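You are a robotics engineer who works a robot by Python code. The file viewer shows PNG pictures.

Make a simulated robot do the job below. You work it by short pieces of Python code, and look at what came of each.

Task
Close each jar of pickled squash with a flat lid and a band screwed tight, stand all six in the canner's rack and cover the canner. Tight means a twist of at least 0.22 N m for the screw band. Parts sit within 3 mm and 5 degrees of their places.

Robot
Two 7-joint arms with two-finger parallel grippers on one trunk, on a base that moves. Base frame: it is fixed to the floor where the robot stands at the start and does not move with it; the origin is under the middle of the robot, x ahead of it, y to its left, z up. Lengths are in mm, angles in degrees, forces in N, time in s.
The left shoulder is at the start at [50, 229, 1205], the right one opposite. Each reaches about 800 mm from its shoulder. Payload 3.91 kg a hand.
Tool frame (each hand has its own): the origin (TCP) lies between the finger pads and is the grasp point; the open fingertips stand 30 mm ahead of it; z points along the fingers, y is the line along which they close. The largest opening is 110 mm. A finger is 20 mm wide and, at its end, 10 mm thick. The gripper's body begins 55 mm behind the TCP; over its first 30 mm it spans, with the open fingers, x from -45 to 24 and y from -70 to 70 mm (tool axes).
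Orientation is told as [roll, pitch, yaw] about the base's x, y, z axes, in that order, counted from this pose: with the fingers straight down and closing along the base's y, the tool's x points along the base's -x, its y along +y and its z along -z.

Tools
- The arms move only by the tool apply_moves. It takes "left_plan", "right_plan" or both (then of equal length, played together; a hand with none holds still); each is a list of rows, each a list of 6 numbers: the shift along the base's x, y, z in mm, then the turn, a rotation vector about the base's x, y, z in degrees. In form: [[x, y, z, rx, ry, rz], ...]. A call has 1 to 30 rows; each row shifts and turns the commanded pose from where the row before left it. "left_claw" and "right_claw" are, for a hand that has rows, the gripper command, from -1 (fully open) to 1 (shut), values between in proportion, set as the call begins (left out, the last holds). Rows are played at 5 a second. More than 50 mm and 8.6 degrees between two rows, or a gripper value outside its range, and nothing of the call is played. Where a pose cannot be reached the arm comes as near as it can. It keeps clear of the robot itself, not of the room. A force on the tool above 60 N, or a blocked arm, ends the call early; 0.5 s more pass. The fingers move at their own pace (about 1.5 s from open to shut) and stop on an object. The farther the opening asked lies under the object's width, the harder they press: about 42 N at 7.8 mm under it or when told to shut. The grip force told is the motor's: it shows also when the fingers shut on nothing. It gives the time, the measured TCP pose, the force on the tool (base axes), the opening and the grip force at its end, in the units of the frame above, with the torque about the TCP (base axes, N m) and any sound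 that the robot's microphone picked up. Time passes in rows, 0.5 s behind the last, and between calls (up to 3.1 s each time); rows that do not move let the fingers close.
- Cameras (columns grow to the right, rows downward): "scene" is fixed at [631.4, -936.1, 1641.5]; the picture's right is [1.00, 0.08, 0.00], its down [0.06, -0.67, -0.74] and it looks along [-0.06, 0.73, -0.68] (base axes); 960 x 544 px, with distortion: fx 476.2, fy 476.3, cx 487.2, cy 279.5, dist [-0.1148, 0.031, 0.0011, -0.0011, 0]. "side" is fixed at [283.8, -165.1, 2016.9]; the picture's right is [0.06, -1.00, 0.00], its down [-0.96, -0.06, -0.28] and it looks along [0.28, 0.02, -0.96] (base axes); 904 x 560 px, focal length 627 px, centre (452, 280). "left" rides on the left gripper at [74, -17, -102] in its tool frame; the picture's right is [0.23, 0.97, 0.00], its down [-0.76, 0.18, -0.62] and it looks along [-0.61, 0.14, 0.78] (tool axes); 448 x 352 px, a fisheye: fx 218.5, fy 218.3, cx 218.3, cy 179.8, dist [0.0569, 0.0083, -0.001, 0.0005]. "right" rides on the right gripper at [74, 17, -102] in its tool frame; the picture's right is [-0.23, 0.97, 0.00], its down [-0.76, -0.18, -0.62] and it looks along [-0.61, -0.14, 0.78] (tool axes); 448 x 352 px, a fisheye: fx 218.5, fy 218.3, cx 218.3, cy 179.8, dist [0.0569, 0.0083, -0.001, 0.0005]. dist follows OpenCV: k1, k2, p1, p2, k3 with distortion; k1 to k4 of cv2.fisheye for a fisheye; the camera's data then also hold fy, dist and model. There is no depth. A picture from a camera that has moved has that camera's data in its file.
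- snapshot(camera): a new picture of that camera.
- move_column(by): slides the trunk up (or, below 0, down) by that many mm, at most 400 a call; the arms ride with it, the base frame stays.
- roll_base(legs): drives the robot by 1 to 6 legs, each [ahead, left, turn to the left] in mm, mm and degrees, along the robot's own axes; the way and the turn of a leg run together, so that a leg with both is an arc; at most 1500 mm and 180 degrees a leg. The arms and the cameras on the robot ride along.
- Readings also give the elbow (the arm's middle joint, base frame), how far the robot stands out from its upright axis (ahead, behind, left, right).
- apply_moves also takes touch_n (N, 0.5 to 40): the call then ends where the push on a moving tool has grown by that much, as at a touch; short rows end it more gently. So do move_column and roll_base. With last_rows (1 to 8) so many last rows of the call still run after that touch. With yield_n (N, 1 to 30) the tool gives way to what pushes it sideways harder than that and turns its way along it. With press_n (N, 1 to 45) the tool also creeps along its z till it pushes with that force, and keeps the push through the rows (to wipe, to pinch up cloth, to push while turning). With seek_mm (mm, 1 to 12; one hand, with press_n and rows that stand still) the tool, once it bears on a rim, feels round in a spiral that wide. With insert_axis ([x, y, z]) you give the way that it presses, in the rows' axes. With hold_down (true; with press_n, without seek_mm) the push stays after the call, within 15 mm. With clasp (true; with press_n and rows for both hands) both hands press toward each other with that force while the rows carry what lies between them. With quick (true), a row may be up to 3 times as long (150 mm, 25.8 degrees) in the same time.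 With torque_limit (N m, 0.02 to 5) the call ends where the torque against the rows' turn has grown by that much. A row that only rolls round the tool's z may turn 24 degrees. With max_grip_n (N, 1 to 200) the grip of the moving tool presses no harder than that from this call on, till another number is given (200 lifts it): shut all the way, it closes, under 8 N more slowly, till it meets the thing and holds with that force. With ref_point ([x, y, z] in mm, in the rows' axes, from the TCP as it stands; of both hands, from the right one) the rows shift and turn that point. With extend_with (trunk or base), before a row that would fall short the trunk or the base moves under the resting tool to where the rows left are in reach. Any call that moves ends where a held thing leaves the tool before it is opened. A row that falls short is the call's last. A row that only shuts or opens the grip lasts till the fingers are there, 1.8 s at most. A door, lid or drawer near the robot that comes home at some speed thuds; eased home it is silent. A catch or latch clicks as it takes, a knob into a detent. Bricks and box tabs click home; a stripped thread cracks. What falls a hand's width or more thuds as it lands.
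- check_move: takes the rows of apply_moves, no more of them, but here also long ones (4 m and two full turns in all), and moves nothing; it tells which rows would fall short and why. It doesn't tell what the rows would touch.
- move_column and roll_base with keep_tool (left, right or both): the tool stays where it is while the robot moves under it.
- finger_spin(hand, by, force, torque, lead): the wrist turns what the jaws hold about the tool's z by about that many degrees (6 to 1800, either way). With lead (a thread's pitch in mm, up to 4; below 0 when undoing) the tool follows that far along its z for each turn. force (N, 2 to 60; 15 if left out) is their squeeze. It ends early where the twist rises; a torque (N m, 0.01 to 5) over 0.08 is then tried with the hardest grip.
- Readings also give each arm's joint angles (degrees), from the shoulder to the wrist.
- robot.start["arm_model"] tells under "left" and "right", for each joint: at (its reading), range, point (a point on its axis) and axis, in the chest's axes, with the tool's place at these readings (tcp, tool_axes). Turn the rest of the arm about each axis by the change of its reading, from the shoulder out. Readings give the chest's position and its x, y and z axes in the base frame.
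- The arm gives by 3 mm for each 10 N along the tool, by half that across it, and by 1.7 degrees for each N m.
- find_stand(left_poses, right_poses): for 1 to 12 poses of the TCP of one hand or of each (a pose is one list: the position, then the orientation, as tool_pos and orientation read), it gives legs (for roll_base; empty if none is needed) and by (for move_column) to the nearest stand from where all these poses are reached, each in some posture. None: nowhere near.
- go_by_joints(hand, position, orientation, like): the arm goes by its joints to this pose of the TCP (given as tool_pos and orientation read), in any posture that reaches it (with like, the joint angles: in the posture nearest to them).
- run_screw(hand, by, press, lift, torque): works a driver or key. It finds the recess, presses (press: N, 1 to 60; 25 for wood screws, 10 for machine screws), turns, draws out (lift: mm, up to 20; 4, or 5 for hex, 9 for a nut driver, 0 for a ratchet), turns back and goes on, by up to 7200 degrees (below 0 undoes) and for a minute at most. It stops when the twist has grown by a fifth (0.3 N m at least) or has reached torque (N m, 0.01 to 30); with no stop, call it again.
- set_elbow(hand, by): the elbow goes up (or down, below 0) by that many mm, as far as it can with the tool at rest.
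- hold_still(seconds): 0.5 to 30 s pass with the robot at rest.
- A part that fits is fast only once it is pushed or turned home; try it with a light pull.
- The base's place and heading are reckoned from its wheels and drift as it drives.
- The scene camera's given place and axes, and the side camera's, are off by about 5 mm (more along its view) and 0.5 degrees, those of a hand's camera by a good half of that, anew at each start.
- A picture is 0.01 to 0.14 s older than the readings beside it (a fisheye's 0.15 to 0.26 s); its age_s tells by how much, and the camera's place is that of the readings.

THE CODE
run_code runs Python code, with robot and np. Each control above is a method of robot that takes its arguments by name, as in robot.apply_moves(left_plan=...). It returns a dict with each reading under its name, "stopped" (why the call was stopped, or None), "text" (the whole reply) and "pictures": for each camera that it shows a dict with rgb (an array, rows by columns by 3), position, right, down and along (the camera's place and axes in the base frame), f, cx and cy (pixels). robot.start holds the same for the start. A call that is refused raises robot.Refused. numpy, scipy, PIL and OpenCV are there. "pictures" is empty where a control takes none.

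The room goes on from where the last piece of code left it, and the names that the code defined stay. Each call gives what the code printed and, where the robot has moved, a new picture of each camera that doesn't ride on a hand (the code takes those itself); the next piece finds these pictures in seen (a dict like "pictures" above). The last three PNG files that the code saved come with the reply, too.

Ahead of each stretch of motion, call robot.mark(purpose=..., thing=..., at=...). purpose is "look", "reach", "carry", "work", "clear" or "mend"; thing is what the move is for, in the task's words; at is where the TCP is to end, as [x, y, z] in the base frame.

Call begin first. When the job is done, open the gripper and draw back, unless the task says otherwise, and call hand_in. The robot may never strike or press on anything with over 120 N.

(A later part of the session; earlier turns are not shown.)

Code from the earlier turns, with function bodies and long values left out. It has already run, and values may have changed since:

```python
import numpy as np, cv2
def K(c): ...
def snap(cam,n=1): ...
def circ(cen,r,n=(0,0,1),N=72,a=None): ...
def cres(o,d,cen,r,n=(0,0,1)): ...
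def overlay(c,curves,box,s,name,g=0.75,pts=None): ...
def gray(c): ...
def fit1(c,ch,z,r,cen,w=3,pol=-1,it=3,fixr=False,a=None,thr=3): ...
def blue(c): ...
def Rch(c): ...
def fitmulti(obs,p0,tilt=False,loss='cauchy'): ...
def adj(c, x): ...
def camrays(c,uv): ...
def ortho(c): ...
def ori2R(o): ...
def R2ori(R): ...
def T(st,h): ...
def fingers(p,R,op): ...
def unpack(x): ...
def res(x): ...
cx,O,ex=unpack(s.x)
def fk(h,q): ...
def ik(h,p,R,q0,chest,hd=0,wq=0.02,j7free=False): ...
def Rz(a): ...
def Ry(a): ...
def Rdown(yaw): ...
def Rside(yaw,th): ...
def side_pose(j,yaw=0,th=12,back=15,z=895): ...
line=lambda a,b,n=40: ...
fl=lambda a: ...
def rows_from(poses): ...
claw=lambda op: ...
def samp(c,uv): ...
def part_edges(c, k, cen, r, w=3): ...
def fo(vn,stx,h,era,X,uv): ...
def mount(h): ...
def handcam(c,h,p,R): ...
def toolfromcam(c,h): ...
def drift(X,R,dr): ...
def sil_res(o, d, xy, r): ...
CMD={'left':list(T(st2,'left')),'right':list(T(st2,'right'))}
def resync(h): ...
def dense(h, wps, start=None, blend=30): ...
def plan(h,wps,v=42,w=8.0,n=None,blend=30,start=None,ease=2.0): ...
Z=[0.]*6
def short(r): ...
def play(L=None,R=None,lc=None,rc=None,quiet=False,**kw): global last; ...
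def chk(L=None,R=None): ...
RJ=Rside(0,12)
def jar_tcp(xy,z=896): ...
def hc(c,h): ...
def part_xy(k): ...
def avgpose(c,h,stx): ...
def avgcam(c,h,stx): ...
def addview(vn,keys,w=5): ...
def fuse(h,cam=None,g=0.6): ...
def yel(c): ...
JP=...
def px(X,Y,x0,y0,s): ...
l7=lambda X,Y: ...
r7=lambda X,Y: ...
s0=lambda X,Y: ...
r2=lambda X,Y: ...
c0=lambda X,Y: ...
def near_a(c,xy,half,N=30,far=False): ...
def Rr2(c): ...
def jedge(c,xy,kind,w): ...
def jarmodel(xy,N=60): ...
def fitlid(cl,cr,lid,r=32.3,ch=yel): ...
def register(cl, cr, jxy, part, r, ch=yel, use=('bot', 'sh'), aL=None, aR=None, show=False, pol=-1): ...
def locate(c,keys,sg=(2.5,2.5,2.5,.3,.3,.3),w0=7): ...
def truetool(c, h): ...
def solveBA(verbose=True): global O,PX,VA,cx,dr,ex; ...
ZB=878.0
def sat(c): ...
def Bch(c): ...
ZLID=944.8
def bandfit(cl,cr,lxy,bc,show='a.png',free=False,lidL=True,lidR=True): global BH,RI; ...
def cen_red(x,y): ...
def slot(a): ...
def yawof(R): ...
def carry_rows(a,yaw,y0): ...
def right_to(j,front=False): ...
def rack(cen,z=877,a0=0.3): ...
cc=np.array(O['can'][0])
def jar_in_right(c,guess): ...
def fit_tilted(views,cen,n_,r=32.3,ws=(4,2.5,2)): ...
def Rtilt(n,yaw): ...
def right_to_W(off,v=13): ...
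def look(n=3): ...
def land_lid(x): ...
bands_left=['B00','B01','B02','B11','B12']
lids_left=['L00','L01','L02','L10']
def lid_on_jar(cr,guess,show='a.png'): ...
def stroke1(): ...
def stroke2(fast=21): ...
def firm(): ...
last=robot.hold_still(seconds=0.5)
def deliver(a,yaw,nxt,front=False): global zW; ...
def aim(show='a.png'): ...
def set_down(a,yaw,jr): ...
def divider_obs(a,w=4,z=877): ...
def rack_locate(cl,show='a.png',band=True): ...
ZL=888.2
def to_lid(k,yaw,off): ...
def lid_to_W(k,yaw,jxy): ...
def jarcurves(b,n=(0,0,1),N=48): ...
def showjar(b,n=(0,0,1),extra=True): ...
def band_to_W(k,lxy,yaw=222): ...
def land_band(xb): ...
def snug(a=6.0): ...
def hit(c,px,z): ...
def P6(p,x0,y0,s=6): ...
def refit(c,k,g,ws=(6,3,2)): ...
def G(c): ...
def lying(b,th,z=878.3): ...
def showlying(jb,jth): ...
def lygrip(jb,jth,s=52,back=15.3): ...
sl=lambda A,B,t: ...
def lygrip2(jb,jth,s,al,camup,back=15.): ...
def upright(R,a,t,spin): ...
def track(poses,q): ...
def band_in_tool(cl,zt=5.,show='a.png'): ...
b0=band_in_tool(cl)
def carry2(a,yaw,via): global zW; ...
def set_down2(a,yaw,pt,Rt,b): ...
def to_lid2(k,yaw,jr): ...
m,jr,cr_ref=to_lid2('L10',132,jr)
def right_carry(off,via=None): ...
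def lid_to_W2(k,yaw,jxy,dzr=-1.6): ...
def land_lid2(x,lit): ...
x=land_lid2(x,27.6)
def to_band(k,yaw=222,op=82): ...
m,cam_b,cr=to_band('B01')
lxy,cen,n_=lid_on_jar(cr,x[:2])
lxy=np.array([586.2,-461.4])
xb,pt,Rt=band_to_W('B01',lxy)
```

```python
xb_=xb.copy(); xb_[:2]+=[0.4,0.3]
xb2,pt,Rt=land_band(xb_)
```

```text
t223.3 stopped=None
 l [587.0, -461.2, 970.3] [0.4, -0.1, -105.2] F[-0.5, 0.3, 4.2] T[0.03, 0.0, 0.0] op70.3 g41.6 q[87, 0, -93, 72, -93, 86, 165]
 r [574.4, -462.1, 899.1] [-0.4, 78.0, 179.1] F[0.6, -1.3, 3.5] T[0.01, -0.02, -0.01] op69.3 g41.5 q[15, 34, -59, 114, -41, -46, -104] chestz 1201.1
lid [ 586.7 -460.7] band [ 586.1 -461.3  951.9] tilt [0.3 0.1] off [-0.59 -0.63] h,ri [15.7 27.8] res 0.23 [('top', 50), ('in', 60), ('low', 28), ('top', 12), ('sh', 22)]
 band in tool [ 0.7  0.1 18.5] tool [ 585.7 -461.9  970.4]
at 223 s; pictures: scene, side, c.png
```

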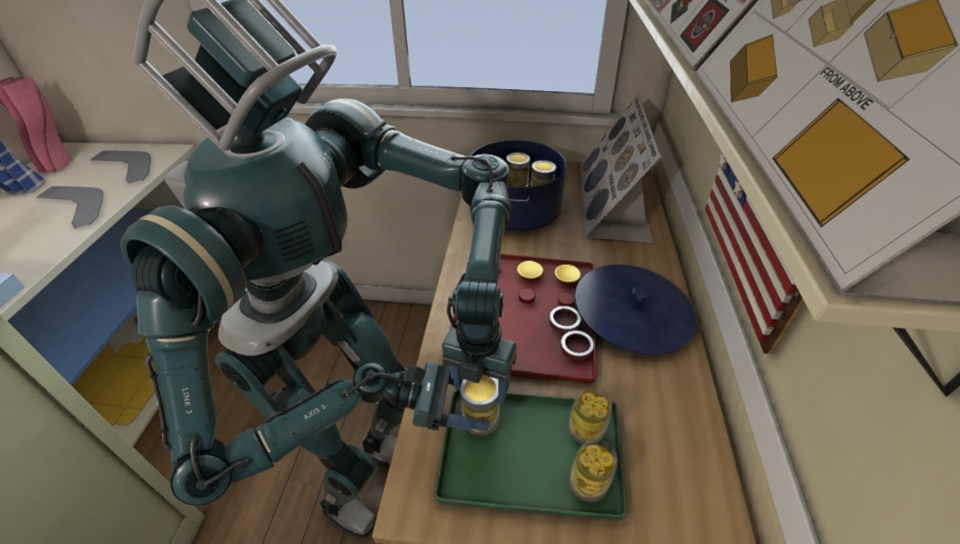

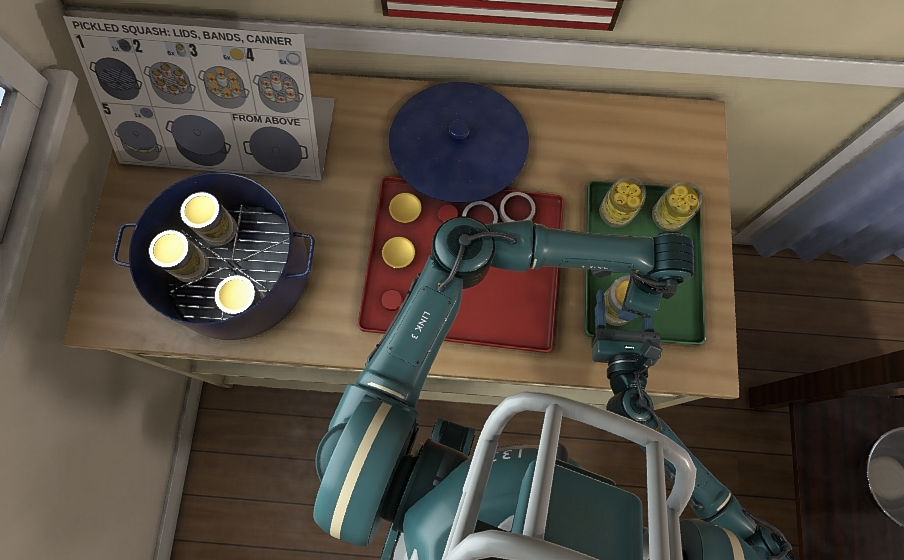

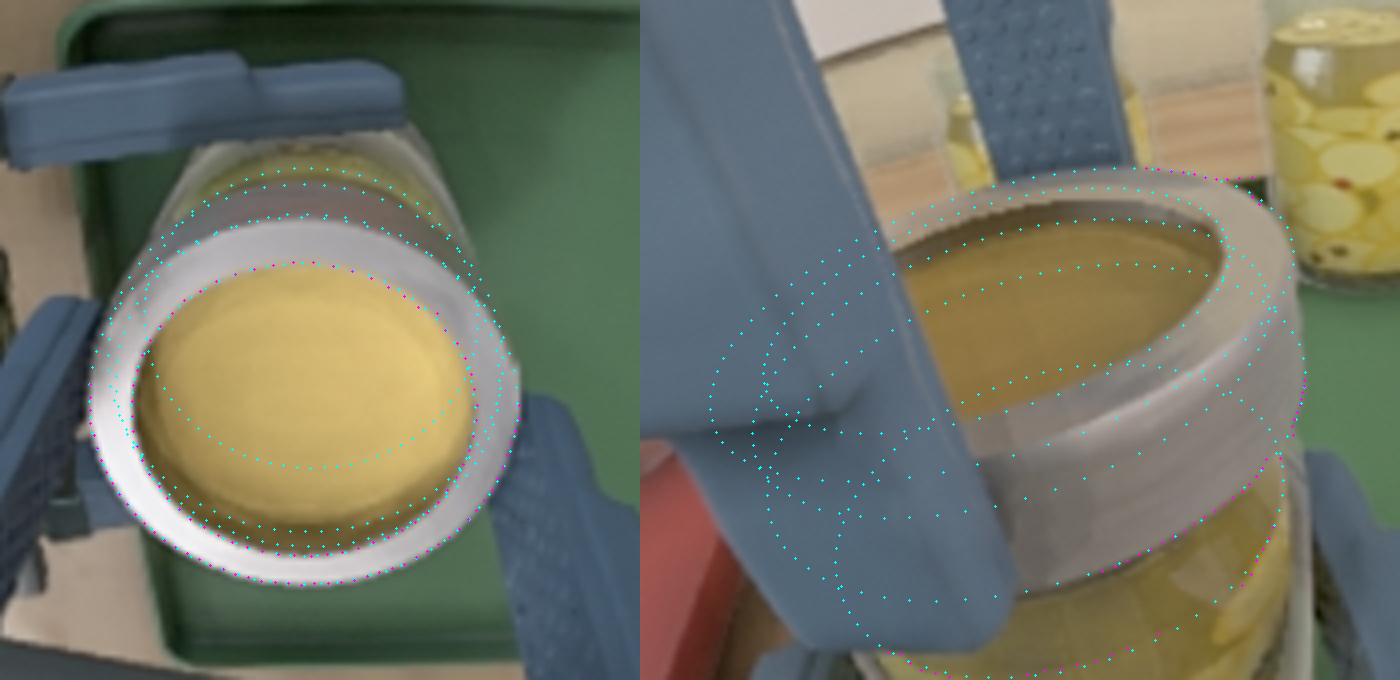

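```python
def stroke2(back=96.,fast=21):
    z0=last['left_tool_pos'][2]; dz=952.5-(z0-2.0)
    play([Z,Z]+[[0,0,0,0,0,back/5]]*5+[[0,0,dz/2,0,0,0]]*2,lc=claw(80),quiet=True)
    play([Z],lc=1.0); y0=last['left_orientation'][2]
    r=play([[0,0,0,0,0,-fast/3.]]*3+[[0,0,0,0,0,-2.5]]*27,torque_limit=0.3)
    print('turned',(y0-last['left_orientation'][2])%360)
    return r
robot.mark(purpose='work',thing='screw band',at=fl([*lxy,952]))
r=stroke1()
if not r['stopped']:
    r=stroke2(101.)
```

```text
t227.3 stopped=None
 l [586.1, -460.8, 964.4] [0.3, -0.2, -72.7] F[-0.2, 0.4, 4.1] T[0.06, 0.04, 0.05] op70.2 g42.0 q[88, 0, -95, 72, -91, 84, -163]
 r [574.4, -462.4, 899.1] [-0.3, 78.0, 179.1] F[0.1, -0.6, 2.8] T[0.0, 0.02, 0.0] op69.3 g41.6 q[15, 34, -59, 114, -41, -46, -104] chestz 1201.0
t231.1 stopped=None
 l [586.1, -460.5, 955.2] [0.5, -0.1, 27.8] F[-2.9, -1.6, 0.5] T[0.06, 0.13, 0.03] op69.8 g41.9 q[86, -1, -95, 71, -92, 84, -63]
 r [574.5, -462.3, 899.1] [-0.4, 78.0, 179.3] F[0.9, -1.3, 3.6] T[-0.04, -0.03, 0.0] op69.3 g42.1 q[15, 34, -59, 114, -41, -46, -105] chestz 1201.0
t234.4 stopped=stopped in row 12 (left hand): the torque grew by the amount asked; the commanded pose is now the measured one
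 l [587.0, -460.7, 954.6] [0.3, 0.1, -12.9] F[0.7, 1.0, -0.2] T[0.04, 0.05, -0.1] op69.1 g38.9 q[86, -1, -96, 71, -92, 84, -103]
 r [574.3, -462.5, 899.2] [-0.6, 78.0, 178.9] F[-0.8, 0.3, -2.3] T[0.01, -0.02, 0.11] op69.3 g42.0 q[15, 34, -59, 115, -41, -46, -105] chestz 1201.0
  ! stopped in row 12 (left hand): the torque grew by the amount asked; the commanded pose is now the measured one
turned 40.7
at 234 s; pictures: scene, side
```

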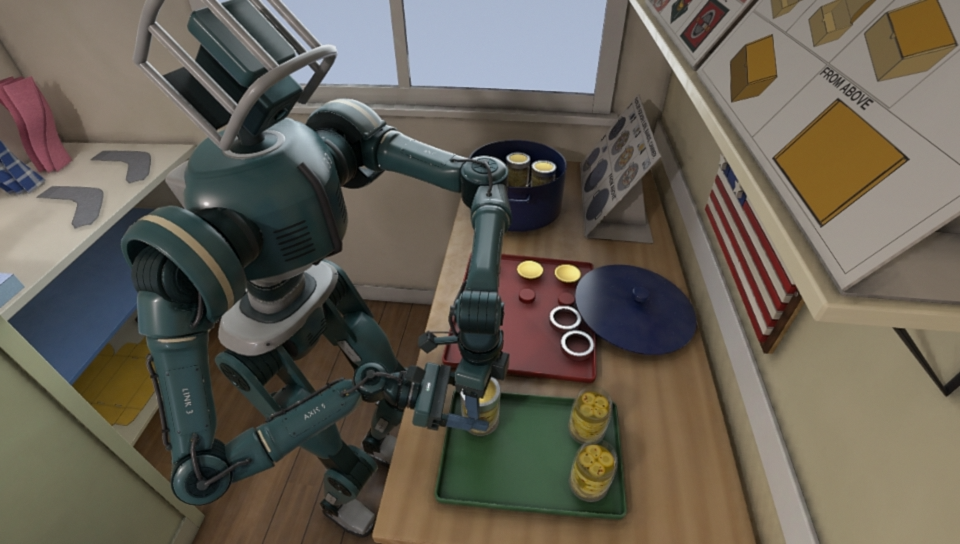

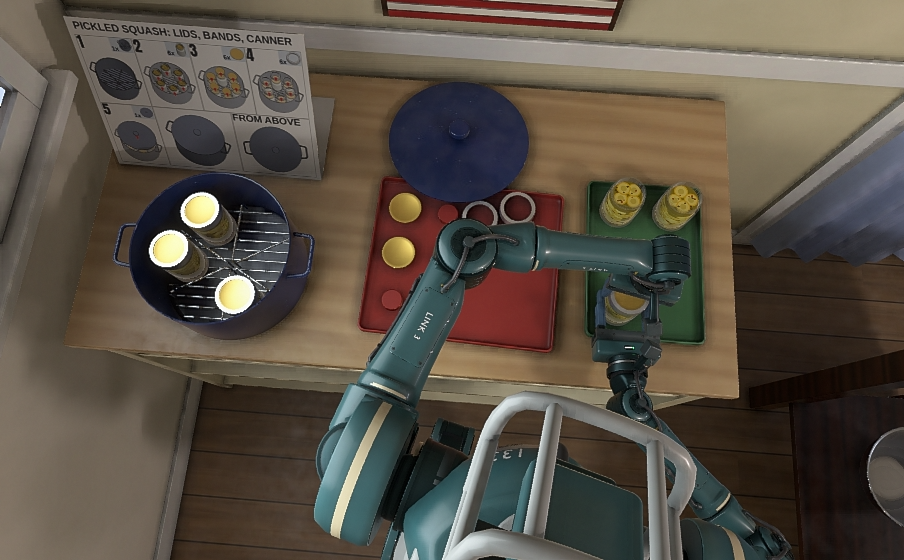

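```python
tq=snug(4.0)
```

```text
t235.5 stopped=None
 l [588.8, -461.5, 954.6] [0.4, 0.1, -15.1] F[-0.3, 0.7, 0.8] T[0.02, -0.08, 0.66] op69.1 g39.2 q[86, -1, -96, 71, -92, 84, -106]
 r [575.4, -460.6, 898.4] [-0.5, 78.1, 178.2] F[0.2, 0.9, -4.2] T[-0.01, 0.14, -0.64] op69.3 g41.6 q[15, 34, -59, 114, -42, -47, -104] chestz 1201.0
at 235 s; pictures: scene, side
```

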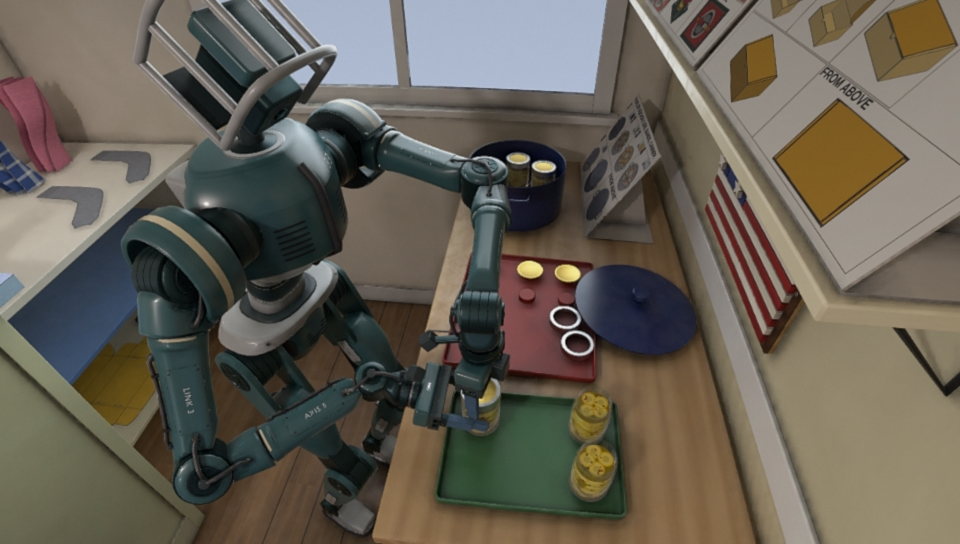

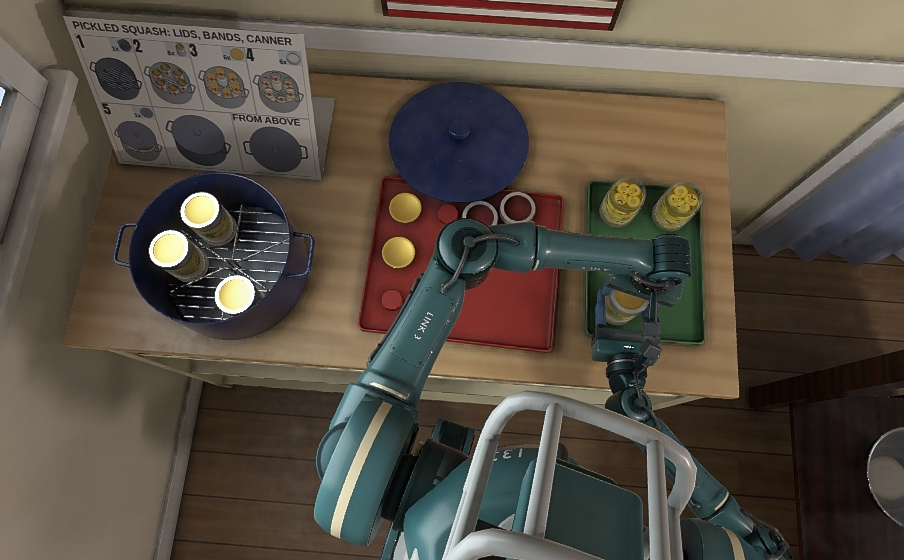

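```python
def release_right():
    robot.mark(purpose='clear',thing='closed jar',at=last['right_tool_pos'])
    play(None,[Z,Z],rc=claw(92)); assert last['right_opening']>85 and last['left_grasp_force']>33
def carry2(a,yaw,via,v=32):
    global zW,b0
    cl,cr=look(2); pt,Rt=truetool(cl,'L'); b0=band_in_tool(cl,pt[2]-947.3,None); print('band in tool before',b0)
    CMD['left']=[pt.copy(),Rt.copy()]; zW=pt[2]; y0=yawof(Rt); y0=y0-360 if y0>180 else y0
    s=slot(a); f=lambda t:Rdown(y0+(yaw-y0)*t); zt=zW+166
    Lr=plan('left',[(np.array(w[:3],float),f(w[3]),w[4]) for w in via(pt,zt)]+[(np.r_[s[0]*.85+600*.15,s[1]-60,zt],f(.95),40),(np.r_[s,zt-4],f(1))],v=v,ease=3)
    print(len(Lr)); assert len(Lr)<=30 and chk(Lr)
    robot.mark(purpose='carry',thing="closed jar into the canner's rack",at=fl([*slot(a),zW+8]))
    play((Lr+[Z,Z])[:30])
    if last['stopped']: return
    snap('left',1); cl,cr=look(2); b=band_in_tool(cl,b0[2],'b.png'); print('band in tool',b)
    a_,pt,Rt=rack_locate(cl,None)
    overlay(a_,rack(cc)+[circ(cc,139.9,N=150),circ([*slot(a),852],35),circ(pt+Rt@b,34.8),circ(pt+Rt@(b+[0,0,100]),34.9)],(0,0,448,260),3,'a.png',0.55)
    return pt,Rt,b
release_right()
pt,Rt,b=carry2(150,150,lambda p,zt:[(p[0],p[1],p[2]+105,.06,30),(582,-200,p[2]+125,.36,80),(570,50,zt,.68,60)],v=33)
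```

```text
t236.4 stopped=None
 l [588.4, -461.4, 954.6] [0.3, 0.1, -16.7] F[-0.3, -0.9, 0.4] T[-0.02, 0.04, 0.02] op69.0 g38.4 q[86, -1, -96, 71, -92, 84, -107]
 r [575.6, -461.8, 899.6] [-0.8, 78.1, 178.6] F[0.7, 0.1, 0.2] T[0.01, -0.02, -0.03] op92.2 g0.0 q[15, 34, -59, 114, -42, -46, -104] chestz 1201.0
band in tool before [ 0.65 -0.02  6.95]
30
t243.0 stopped=None
 l [536.5, 323.2, 1115.6] [0.2, -0.2, 150.2] F[1.2, -0.3, -3.8] T[0.01, 0.0, -0.01] op69.0 g38.2 q[73, 118, -64, 88, -82, 101, -39]
 r [575.1, -461.0, 900.0] [-0.4, 78.1, 178.8] F[-0.5, 0.4, -0.6] T[0.01, -0.02, 0.0] op92.2 g0.1 q[14, 34, -59, 114, -42, -46, -104] chestz 1202.3
band in tool [1.61 0.07 6.16]
divider pts [ 1 23 23 25  5  3] tool [ 537.2  322.4 1115.5] read [ 536.4  322.9 1115.6]
at 243 s; pictures: scene, side, b.png, a.png
```

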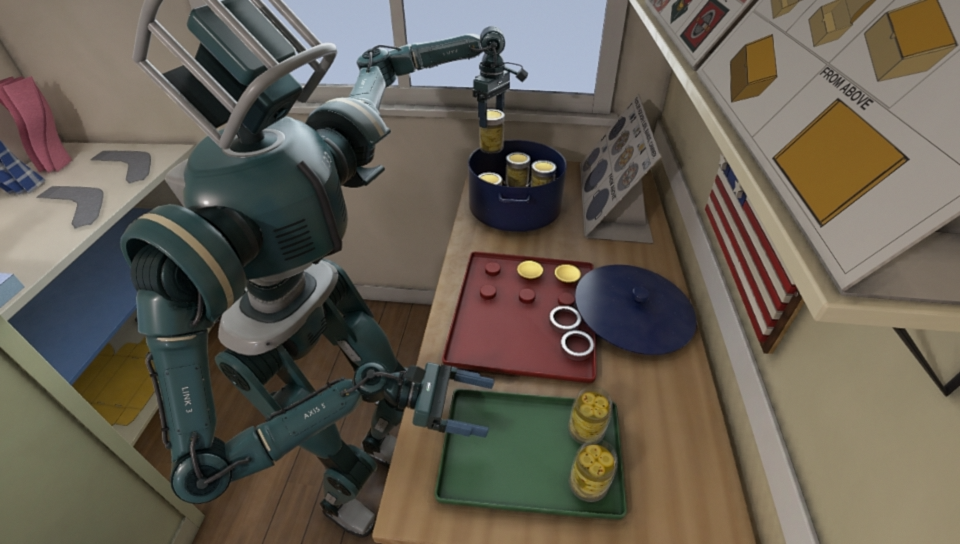

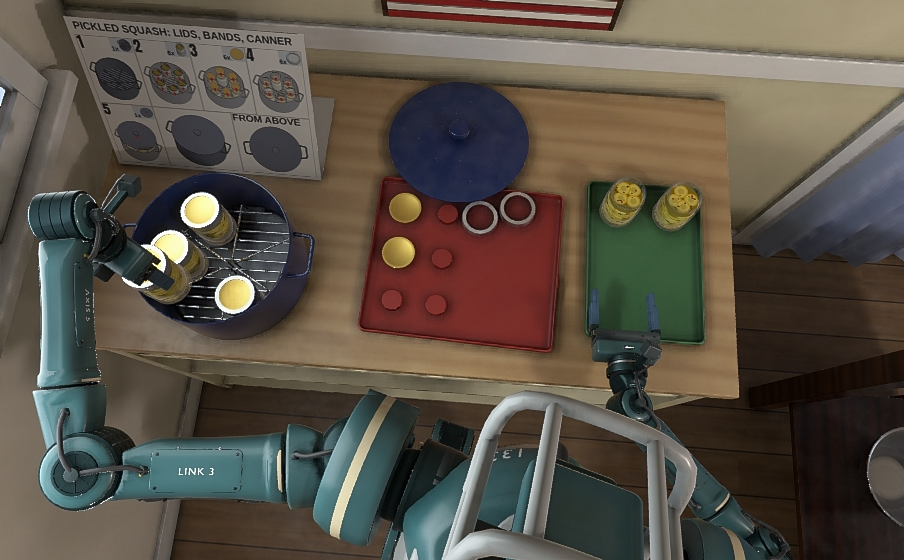

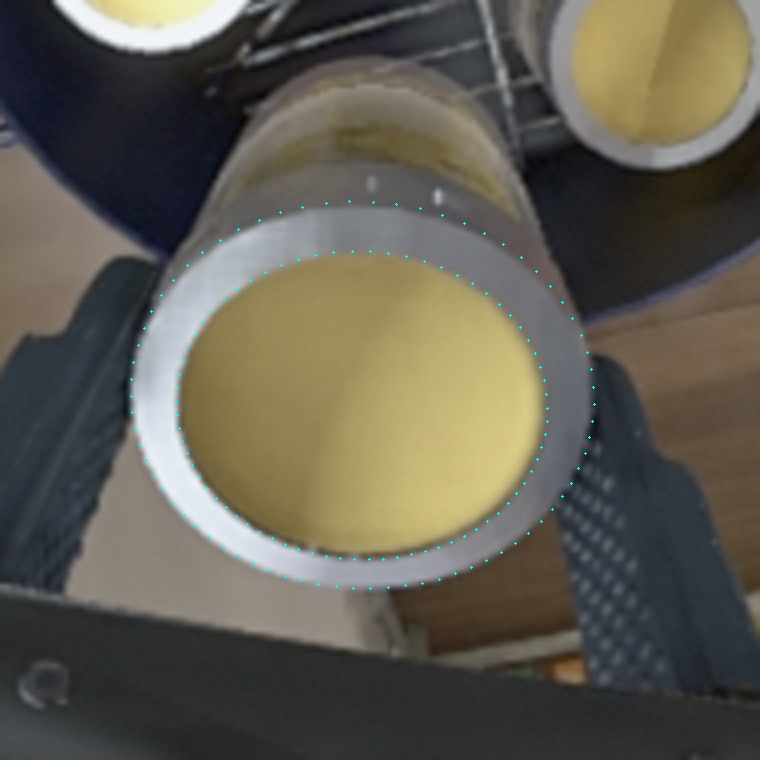

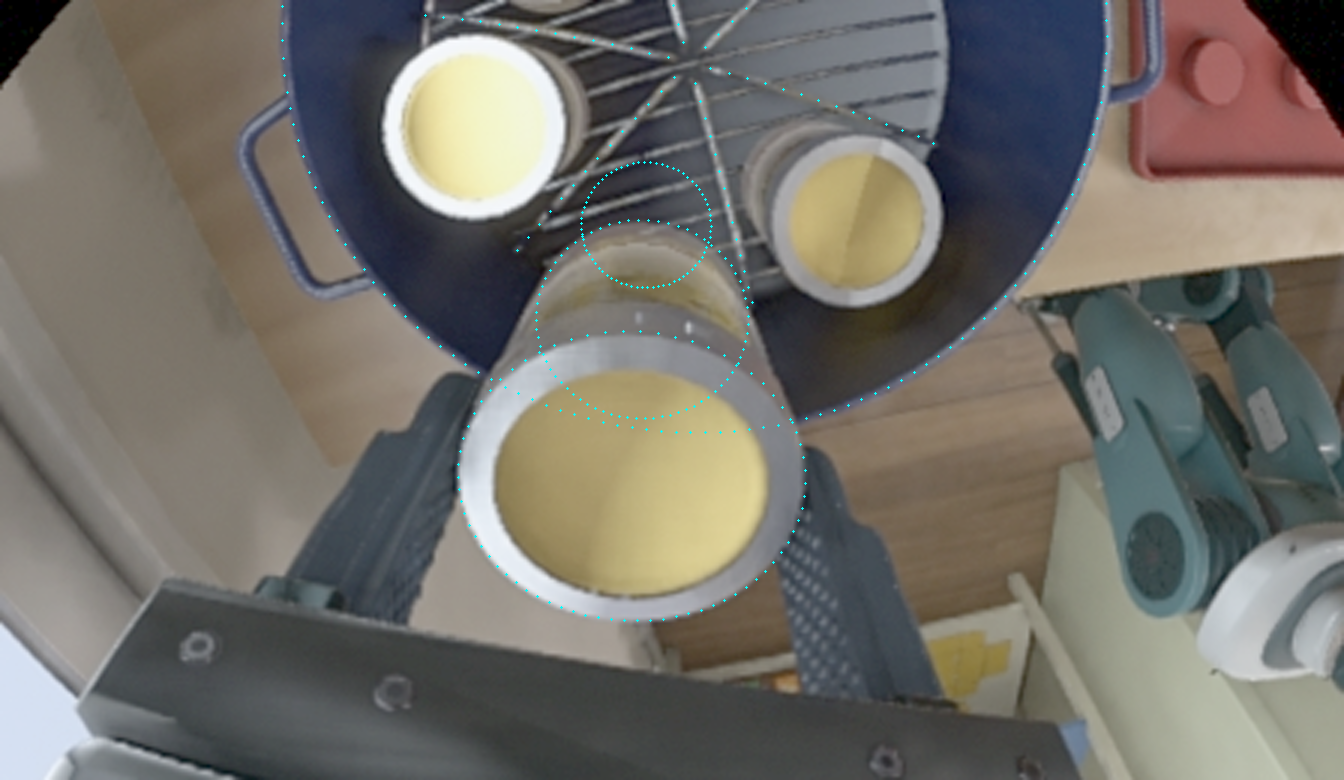

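```python
b=np.array([0.8,0,6.9])
set_down2(150,150,pt,Rt,b)
```

```text
divider pts [ 0  4 25 20 18  0] tool [538.5 322.2 974.6] read [538.5 322.2 974.8]
corr [-0.29 -0.19] F [-0.3, 0.2, -4.5]
t247.6 stopped=None
 l [538.5, 320.7, 962.2] [-0.4, 0.0, 149.7] F[-0.2, -0.1, -0.5] T[-0.08, 0.02, 0.04] op69.0 g38.4 q[71, 117, -90, 92, -82, 73, -38]
 r [575.1, -461.2, 899.9] [-0.5, 78.1, 178.7] F[0.2, -0.1, -0.3] T[-0.03, 0.04, 0.0] op92.2 g0.0 q[15, 34, -59, 115, -41, -46, -105] chestz 1198.3
  ! a touch in row 7; it went on from row 8
divider pts [ 0  5 22 22 18  0] tool [538.2 321.3 962.2] read [537.8 320.9 962.4]
jar-slot [-0.01 -0.69] rise 7.531365507220585
at 248 s; pictures: scene, side, a.png
```

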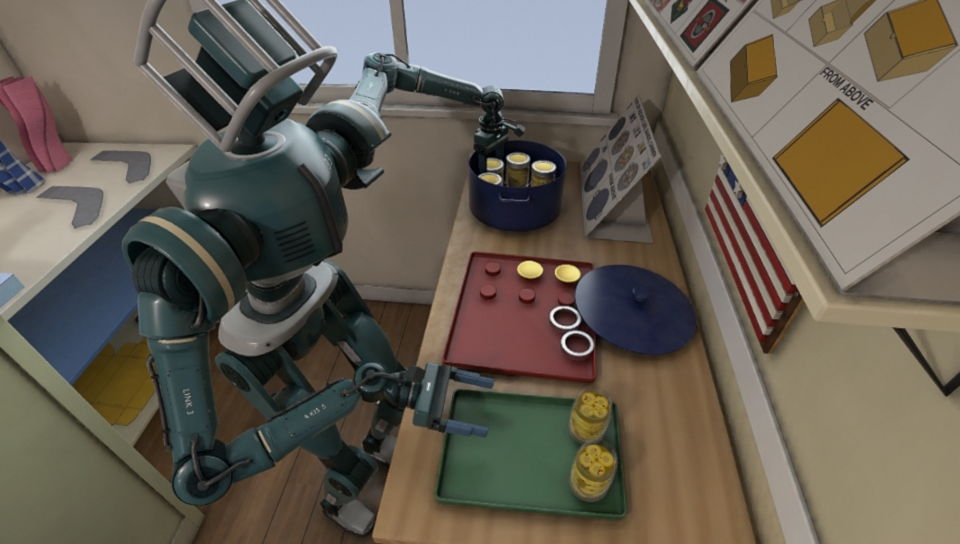

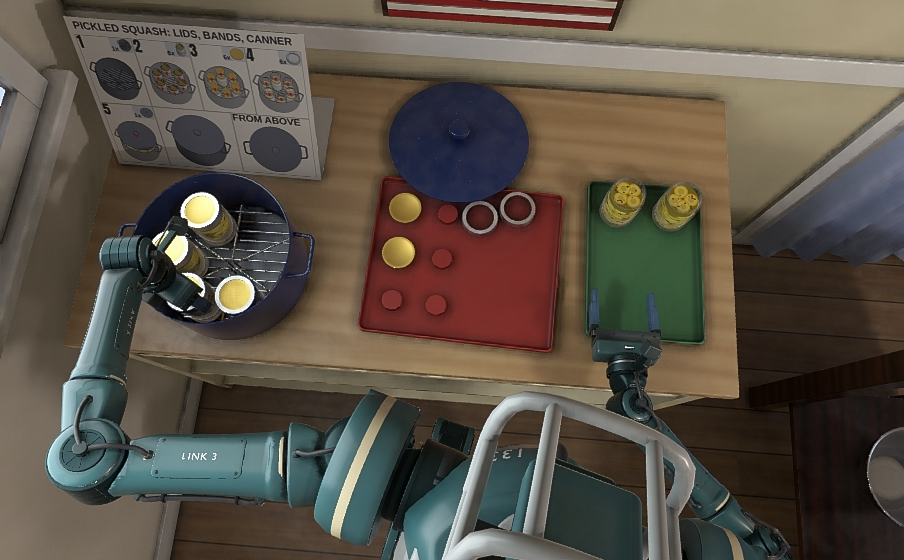

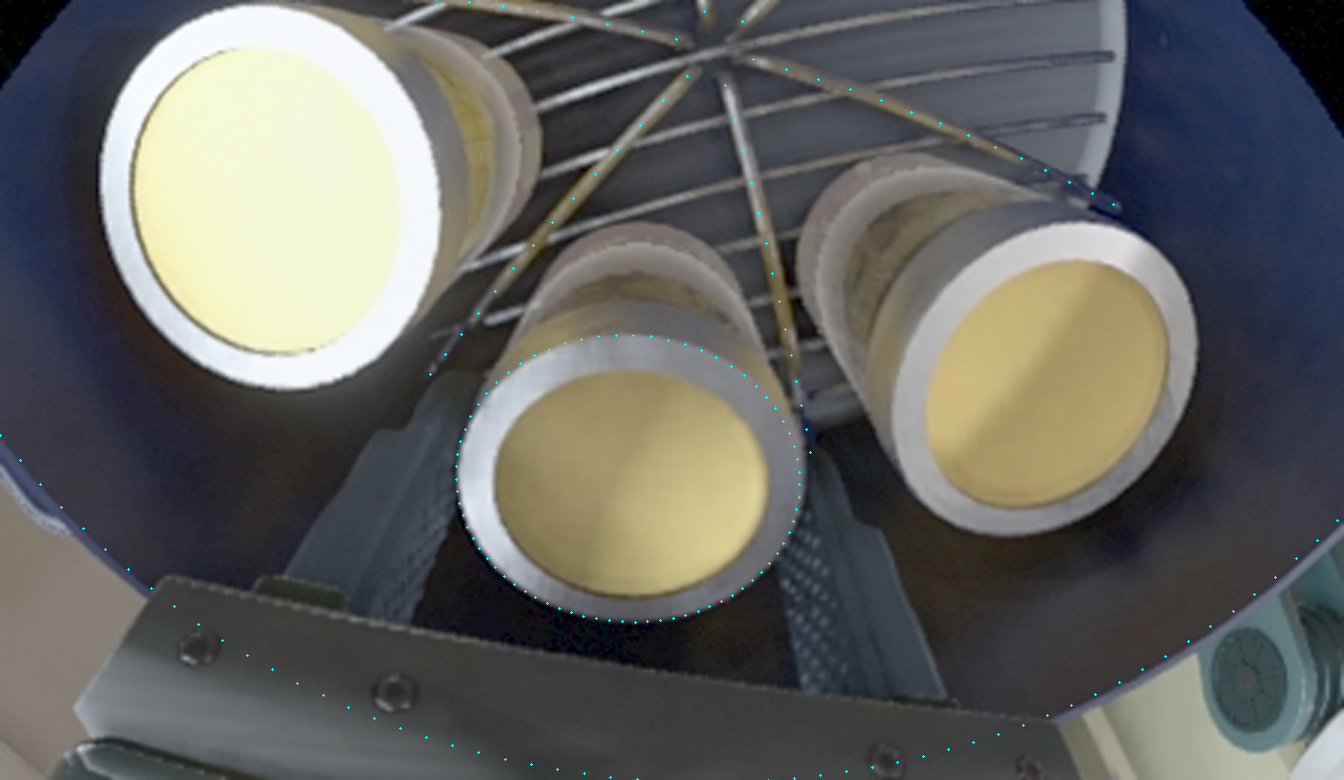

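```python
def to_lid3(k,yaw,nxt):
    p=CMD['left'][0].copy(); y0=yawof(CMD['left'][1])%360; q=part_xy(k); f=lambda t:Rdown(y0+(yaw-y0)*t)
    pr,Rr=truetool(look(1)[1],'R'); CMD['right']=[pr.copy(),Rr.copy()]
    robot.mark(purpose='clear',thing='jar in the rack',at=fl(p+[0,0,85]))
    Lr=[Z,Z,Z]+plan('left',[(np.r_[p[:2],1058],f(0),26),(np.r_[p[0]*.3+q[0]*.7,max(min(p[1]-30,70),q[1]+50),1056],f(.6),50),(np.r_[q,ZL+70],f(.97),30),(np.r_[q,ZL+27],f(1))],ease=2.5)+[Z,Z]
    g=jar_tcp(JP[nxt],895.9)+[1,0,0]
    w=[(g,RJ)] if abs(g[1]-pr[1])<30 else [(np.array([g[0]-90,g[1],g[2]+2]),RJ,40),(g,RJ)]
    Rr_=plan('right',w,v=20,ease=3)
    print(len(Lr),len(Rr_)); assert len(Lr)<=30 and chk(Lr,Rr_)
    robot.mark(purpose='reach',thing='flat lid; next jar',at=fl(np.r_[q,ZL]))
    play(Lr,Rr_,lc=claw(78),rc=claw(88))
    cl,cr=look(); a,m,n=locate(cl,bands_left+lids_left,w0=5); pt,Rt=truetool(a,'L'); print('true-cmd',pt-CMD['left'][0],round(m,2),n,R2ori(Rt))
    CMD['left']=[pt.copy(),Rt.copy()]
    overlay(a,[circ(O[j][0],O[j][1],N=60) for j in bands_left+lids_left],(0,0,448,260),2.6,'b.png',0.8)
    jr=jar_in_right(cr,JP[nxt]); print(jr,truetool(cr,'R')[0])
    overlay(cr,jarcurves([*jr[0],843.5]),(110,25,330,235),4,'a.png',0.8)
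    return m,jr,a
m,jr,cam_l=to_lid3('L01',150,'J02')
```

```text
20 13
t251.7 stopped=None
 l [665.2, -36.2, 914.2] [0.3, -0.1, 149.8] F[0.3, 0.4, -0.3] T[0.01, 0.0, 0.04] op77.9 g0.1 q[58, 69, -69, 105, -103, 83, 22]
 r [773.3, -461.3, 897.1] [-0.4, 78.1, 179.6] F[-0.1, 0.3, 0.2] T[-0.05, -0.03, 0.01] op88.3 g0.0 q[39, 11, -58, 69, -35, -28, -103] chestz 1206.9
true-cmd [-1.13 -0.   -0.81] 0.18 [('B02', 11), ('L01', 72), ('L02', 39)] [  0.07  -0.1  149.83]
(array([ 785.99, -463.24]), array([12.85, -1.69]), np.float64(0.06618941279006307)) [ 773.14 -461.55  897.66]
at 252 s; pictures: scene, side, b.png, a.png
```

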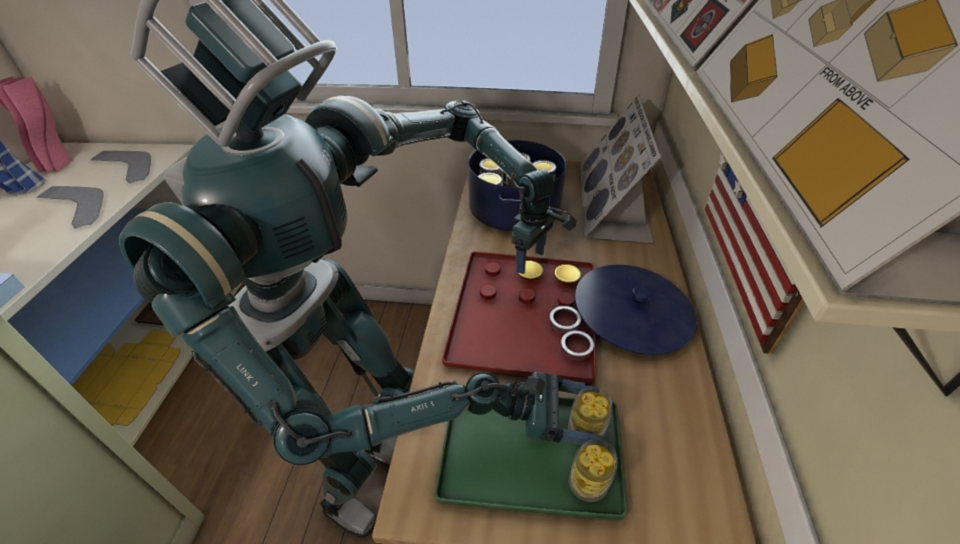

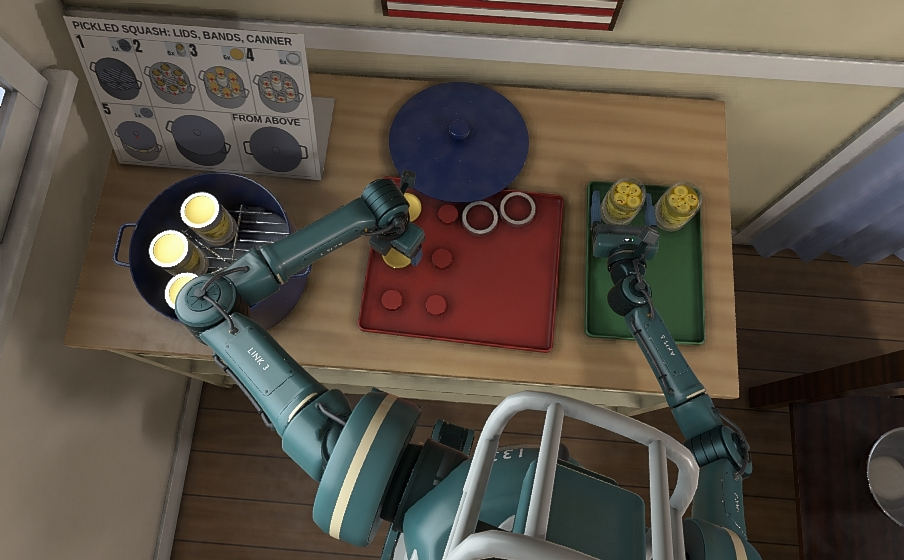

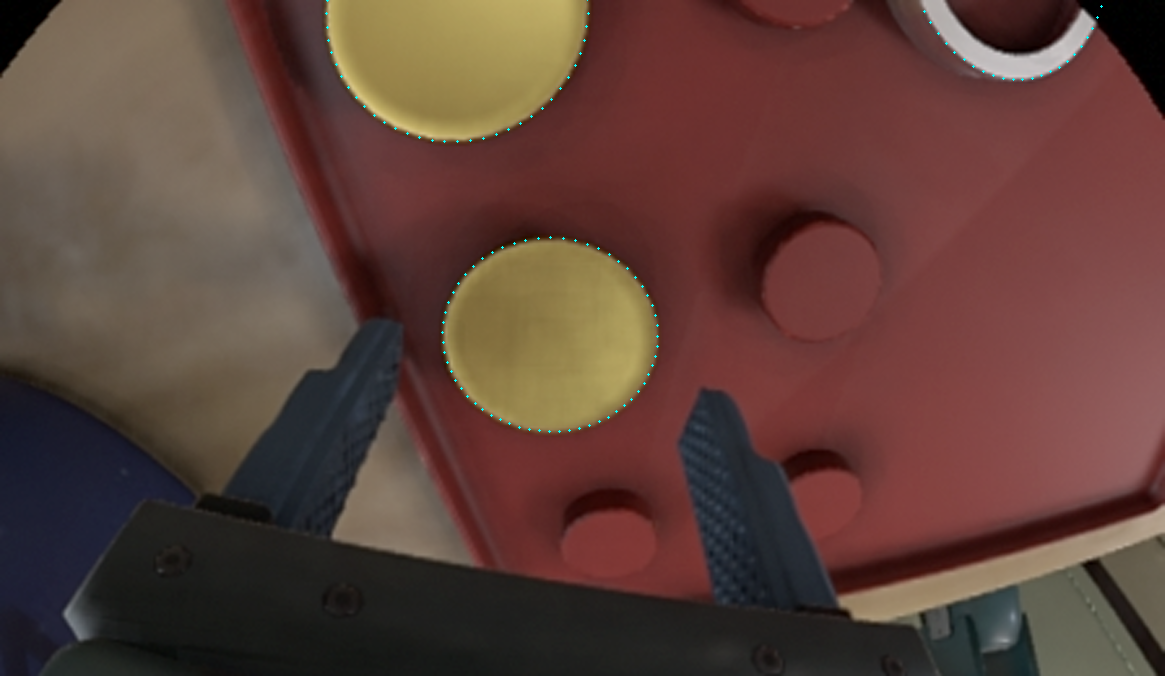

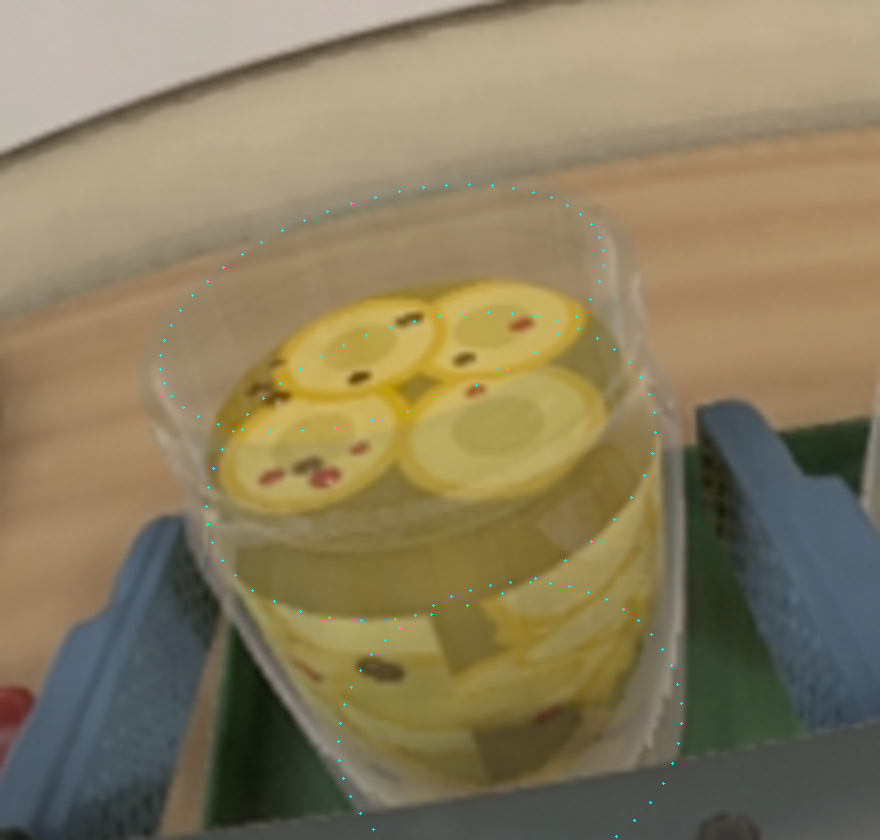

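```python
def grip_right(jr):
    global cr_ref
    robot.mark(purpose='reach',thing='next jar',at=last['right_tool_pos'])
    play(None,[fl([0,jr[1][1]-0.15,0.8,0,0,0]),Z,Z,Z,Z],rc=1.0); assert 66<last['right_opening']<71 and last['right_grasp_force']>36
    cl,cr_ref=look(2); j2=jar_in_right(cr_ref,jr[0]); print(j2); return j2
jr=grip_right(jr)
jr=right_carry(jr[1])
```

```text
t252.8 stopped=None
 l [665.2, -36.1, 914.7] [0.3, -0.1, 149.7] F[0.3, 0.2, -0.3] T[-0.01, -0.01, -0.01] op77.9 g0.1 q[58, 69, -69, 105, -103, 83, 22]
 r [773.9, -462.6, 899.1] [-0.4, 78.1, 179.7] F[-0.4, 0.5, 0.2] T[-0.02, 0.0, 0.02] op69.2 g41.7 q[39, 12, -58, 69, -34, -28, -103] chestz 1206.9
(array([ 787.07, -462.6 ]), array([12.65,  0.25]), np.float64(0.05757976251957331))
21
t257.1 stopped=None
 l [665.3, -36.2, 914.5] [0.3, -0.1, 149.7] F[0.1, 0.1, -0.2] T[-0.02, 0.01, 0.0] op77.9 g0.1 q[58, 69, -69, 105, -103, 83, 22]
 r [573.6, -462.7, 898.4] [-0.7, 77.9, 179.5] F[0.1, -0.5, -3.7] T[0.03, 0.06, -0.02] op69.2 g41.3 q[15, 35, -60, 114, -42, -45, -102] chestz 1206.9
(array([ 585.81, -462.2 ]), array([12.64,  0.11]), np.float64(0.0571407836390847)) [ 573.17 -462.31  898.44]
at 257 s; pictures: scene, side, a.png
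```

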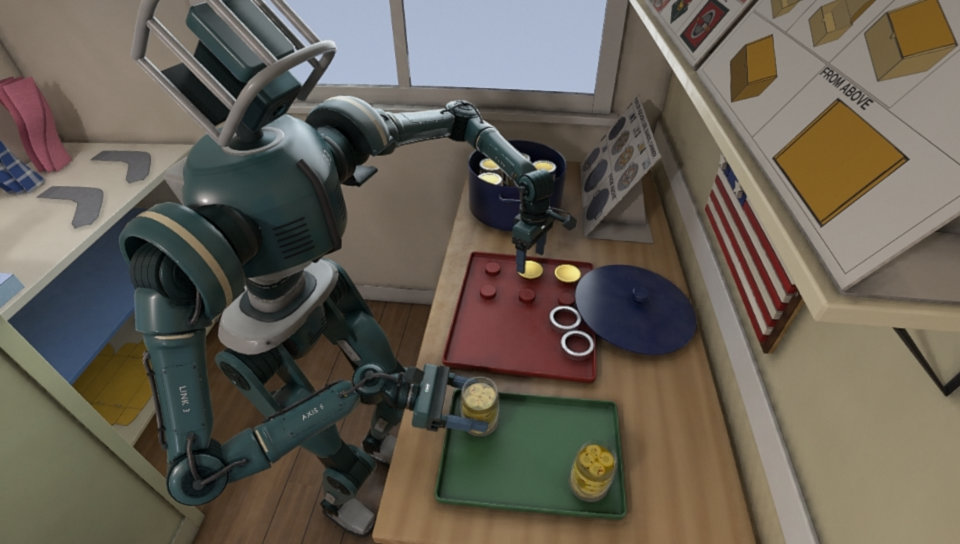

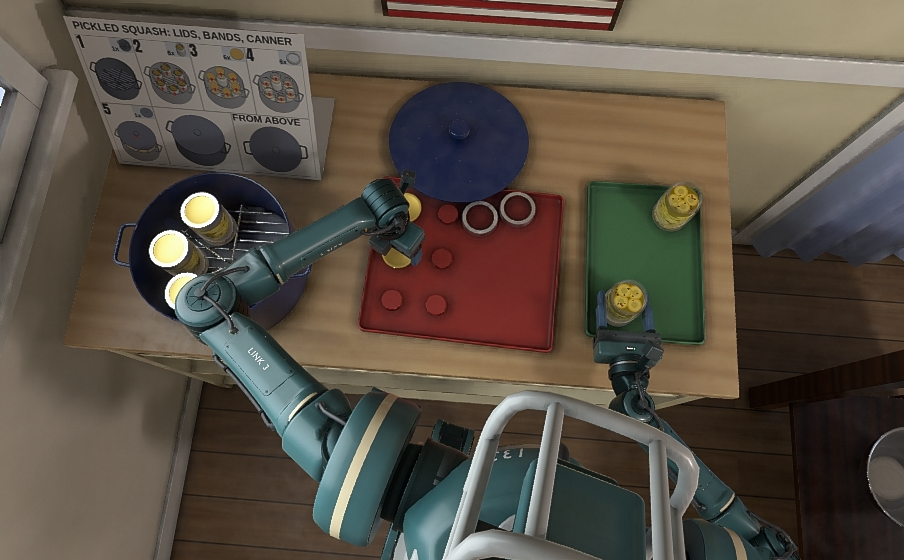

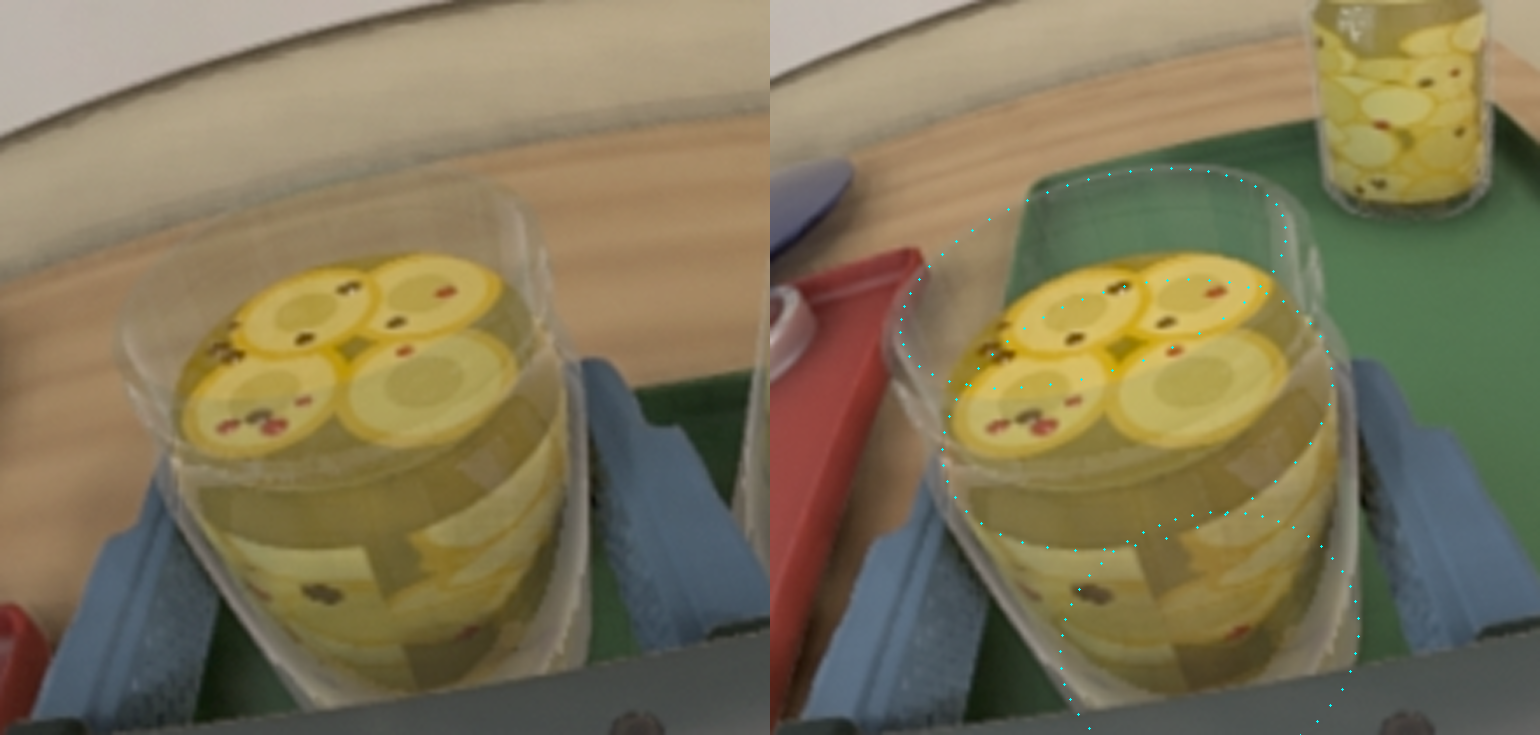

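```python
x,cl,cr=lid_to_W2('L01',150,jr[0],dzr=-1.0)
```

```text
t260.2 stopped=None
 l [669.1, -35.3, 887.8] [-0.1, 0.2, 149.7] F[0.5, 0.3, 0.0] T[-0.02, 0.0, 0.01] op62.2 g11.3 q[55, 68, -71, 103, -105, 80, 22]
 r [573.8, -462.7, 898.2] [-0.5, 78.2, 179.7] F[0.9, -0.2, -2.7] T[0.0, 0.0, -0.03] op69.2 g42.3 q[15, 35, -60, 114, -43, -45, -102] chestz 1206.9
t263.6 stopped=None
 l [586.5, -460.8, 982.5] [0.4, 0.1, 179.6] F[0.2, 0.6, 0.4] T[0.04, 0.03, 0.0] op62.2 g11.1 q[78, -1, -79, 72, -105, 97, 88]
 r [573.6, -462.7, 898.2] [-0.6, 78.1, 179.6] F[-1.1, 0.6, -2.9] T[-0.01, -0.01, 0.03] op69.2 g41.8 q[16, 35, -60, 114, -42, -46, -103] chestz 1202.3
jar [ 584.6 -461.6] part [ 585.5 -461.6  957.4] tilt [-1.2  2.3] off [0.95 0.04] res 0.43 [30, 27, 100, 81]
lid in tool [-1.5 -0.2 25.6] [ 587.03 -461.62  982.95]
at 264 s; pictures: scene, side, a.png
```

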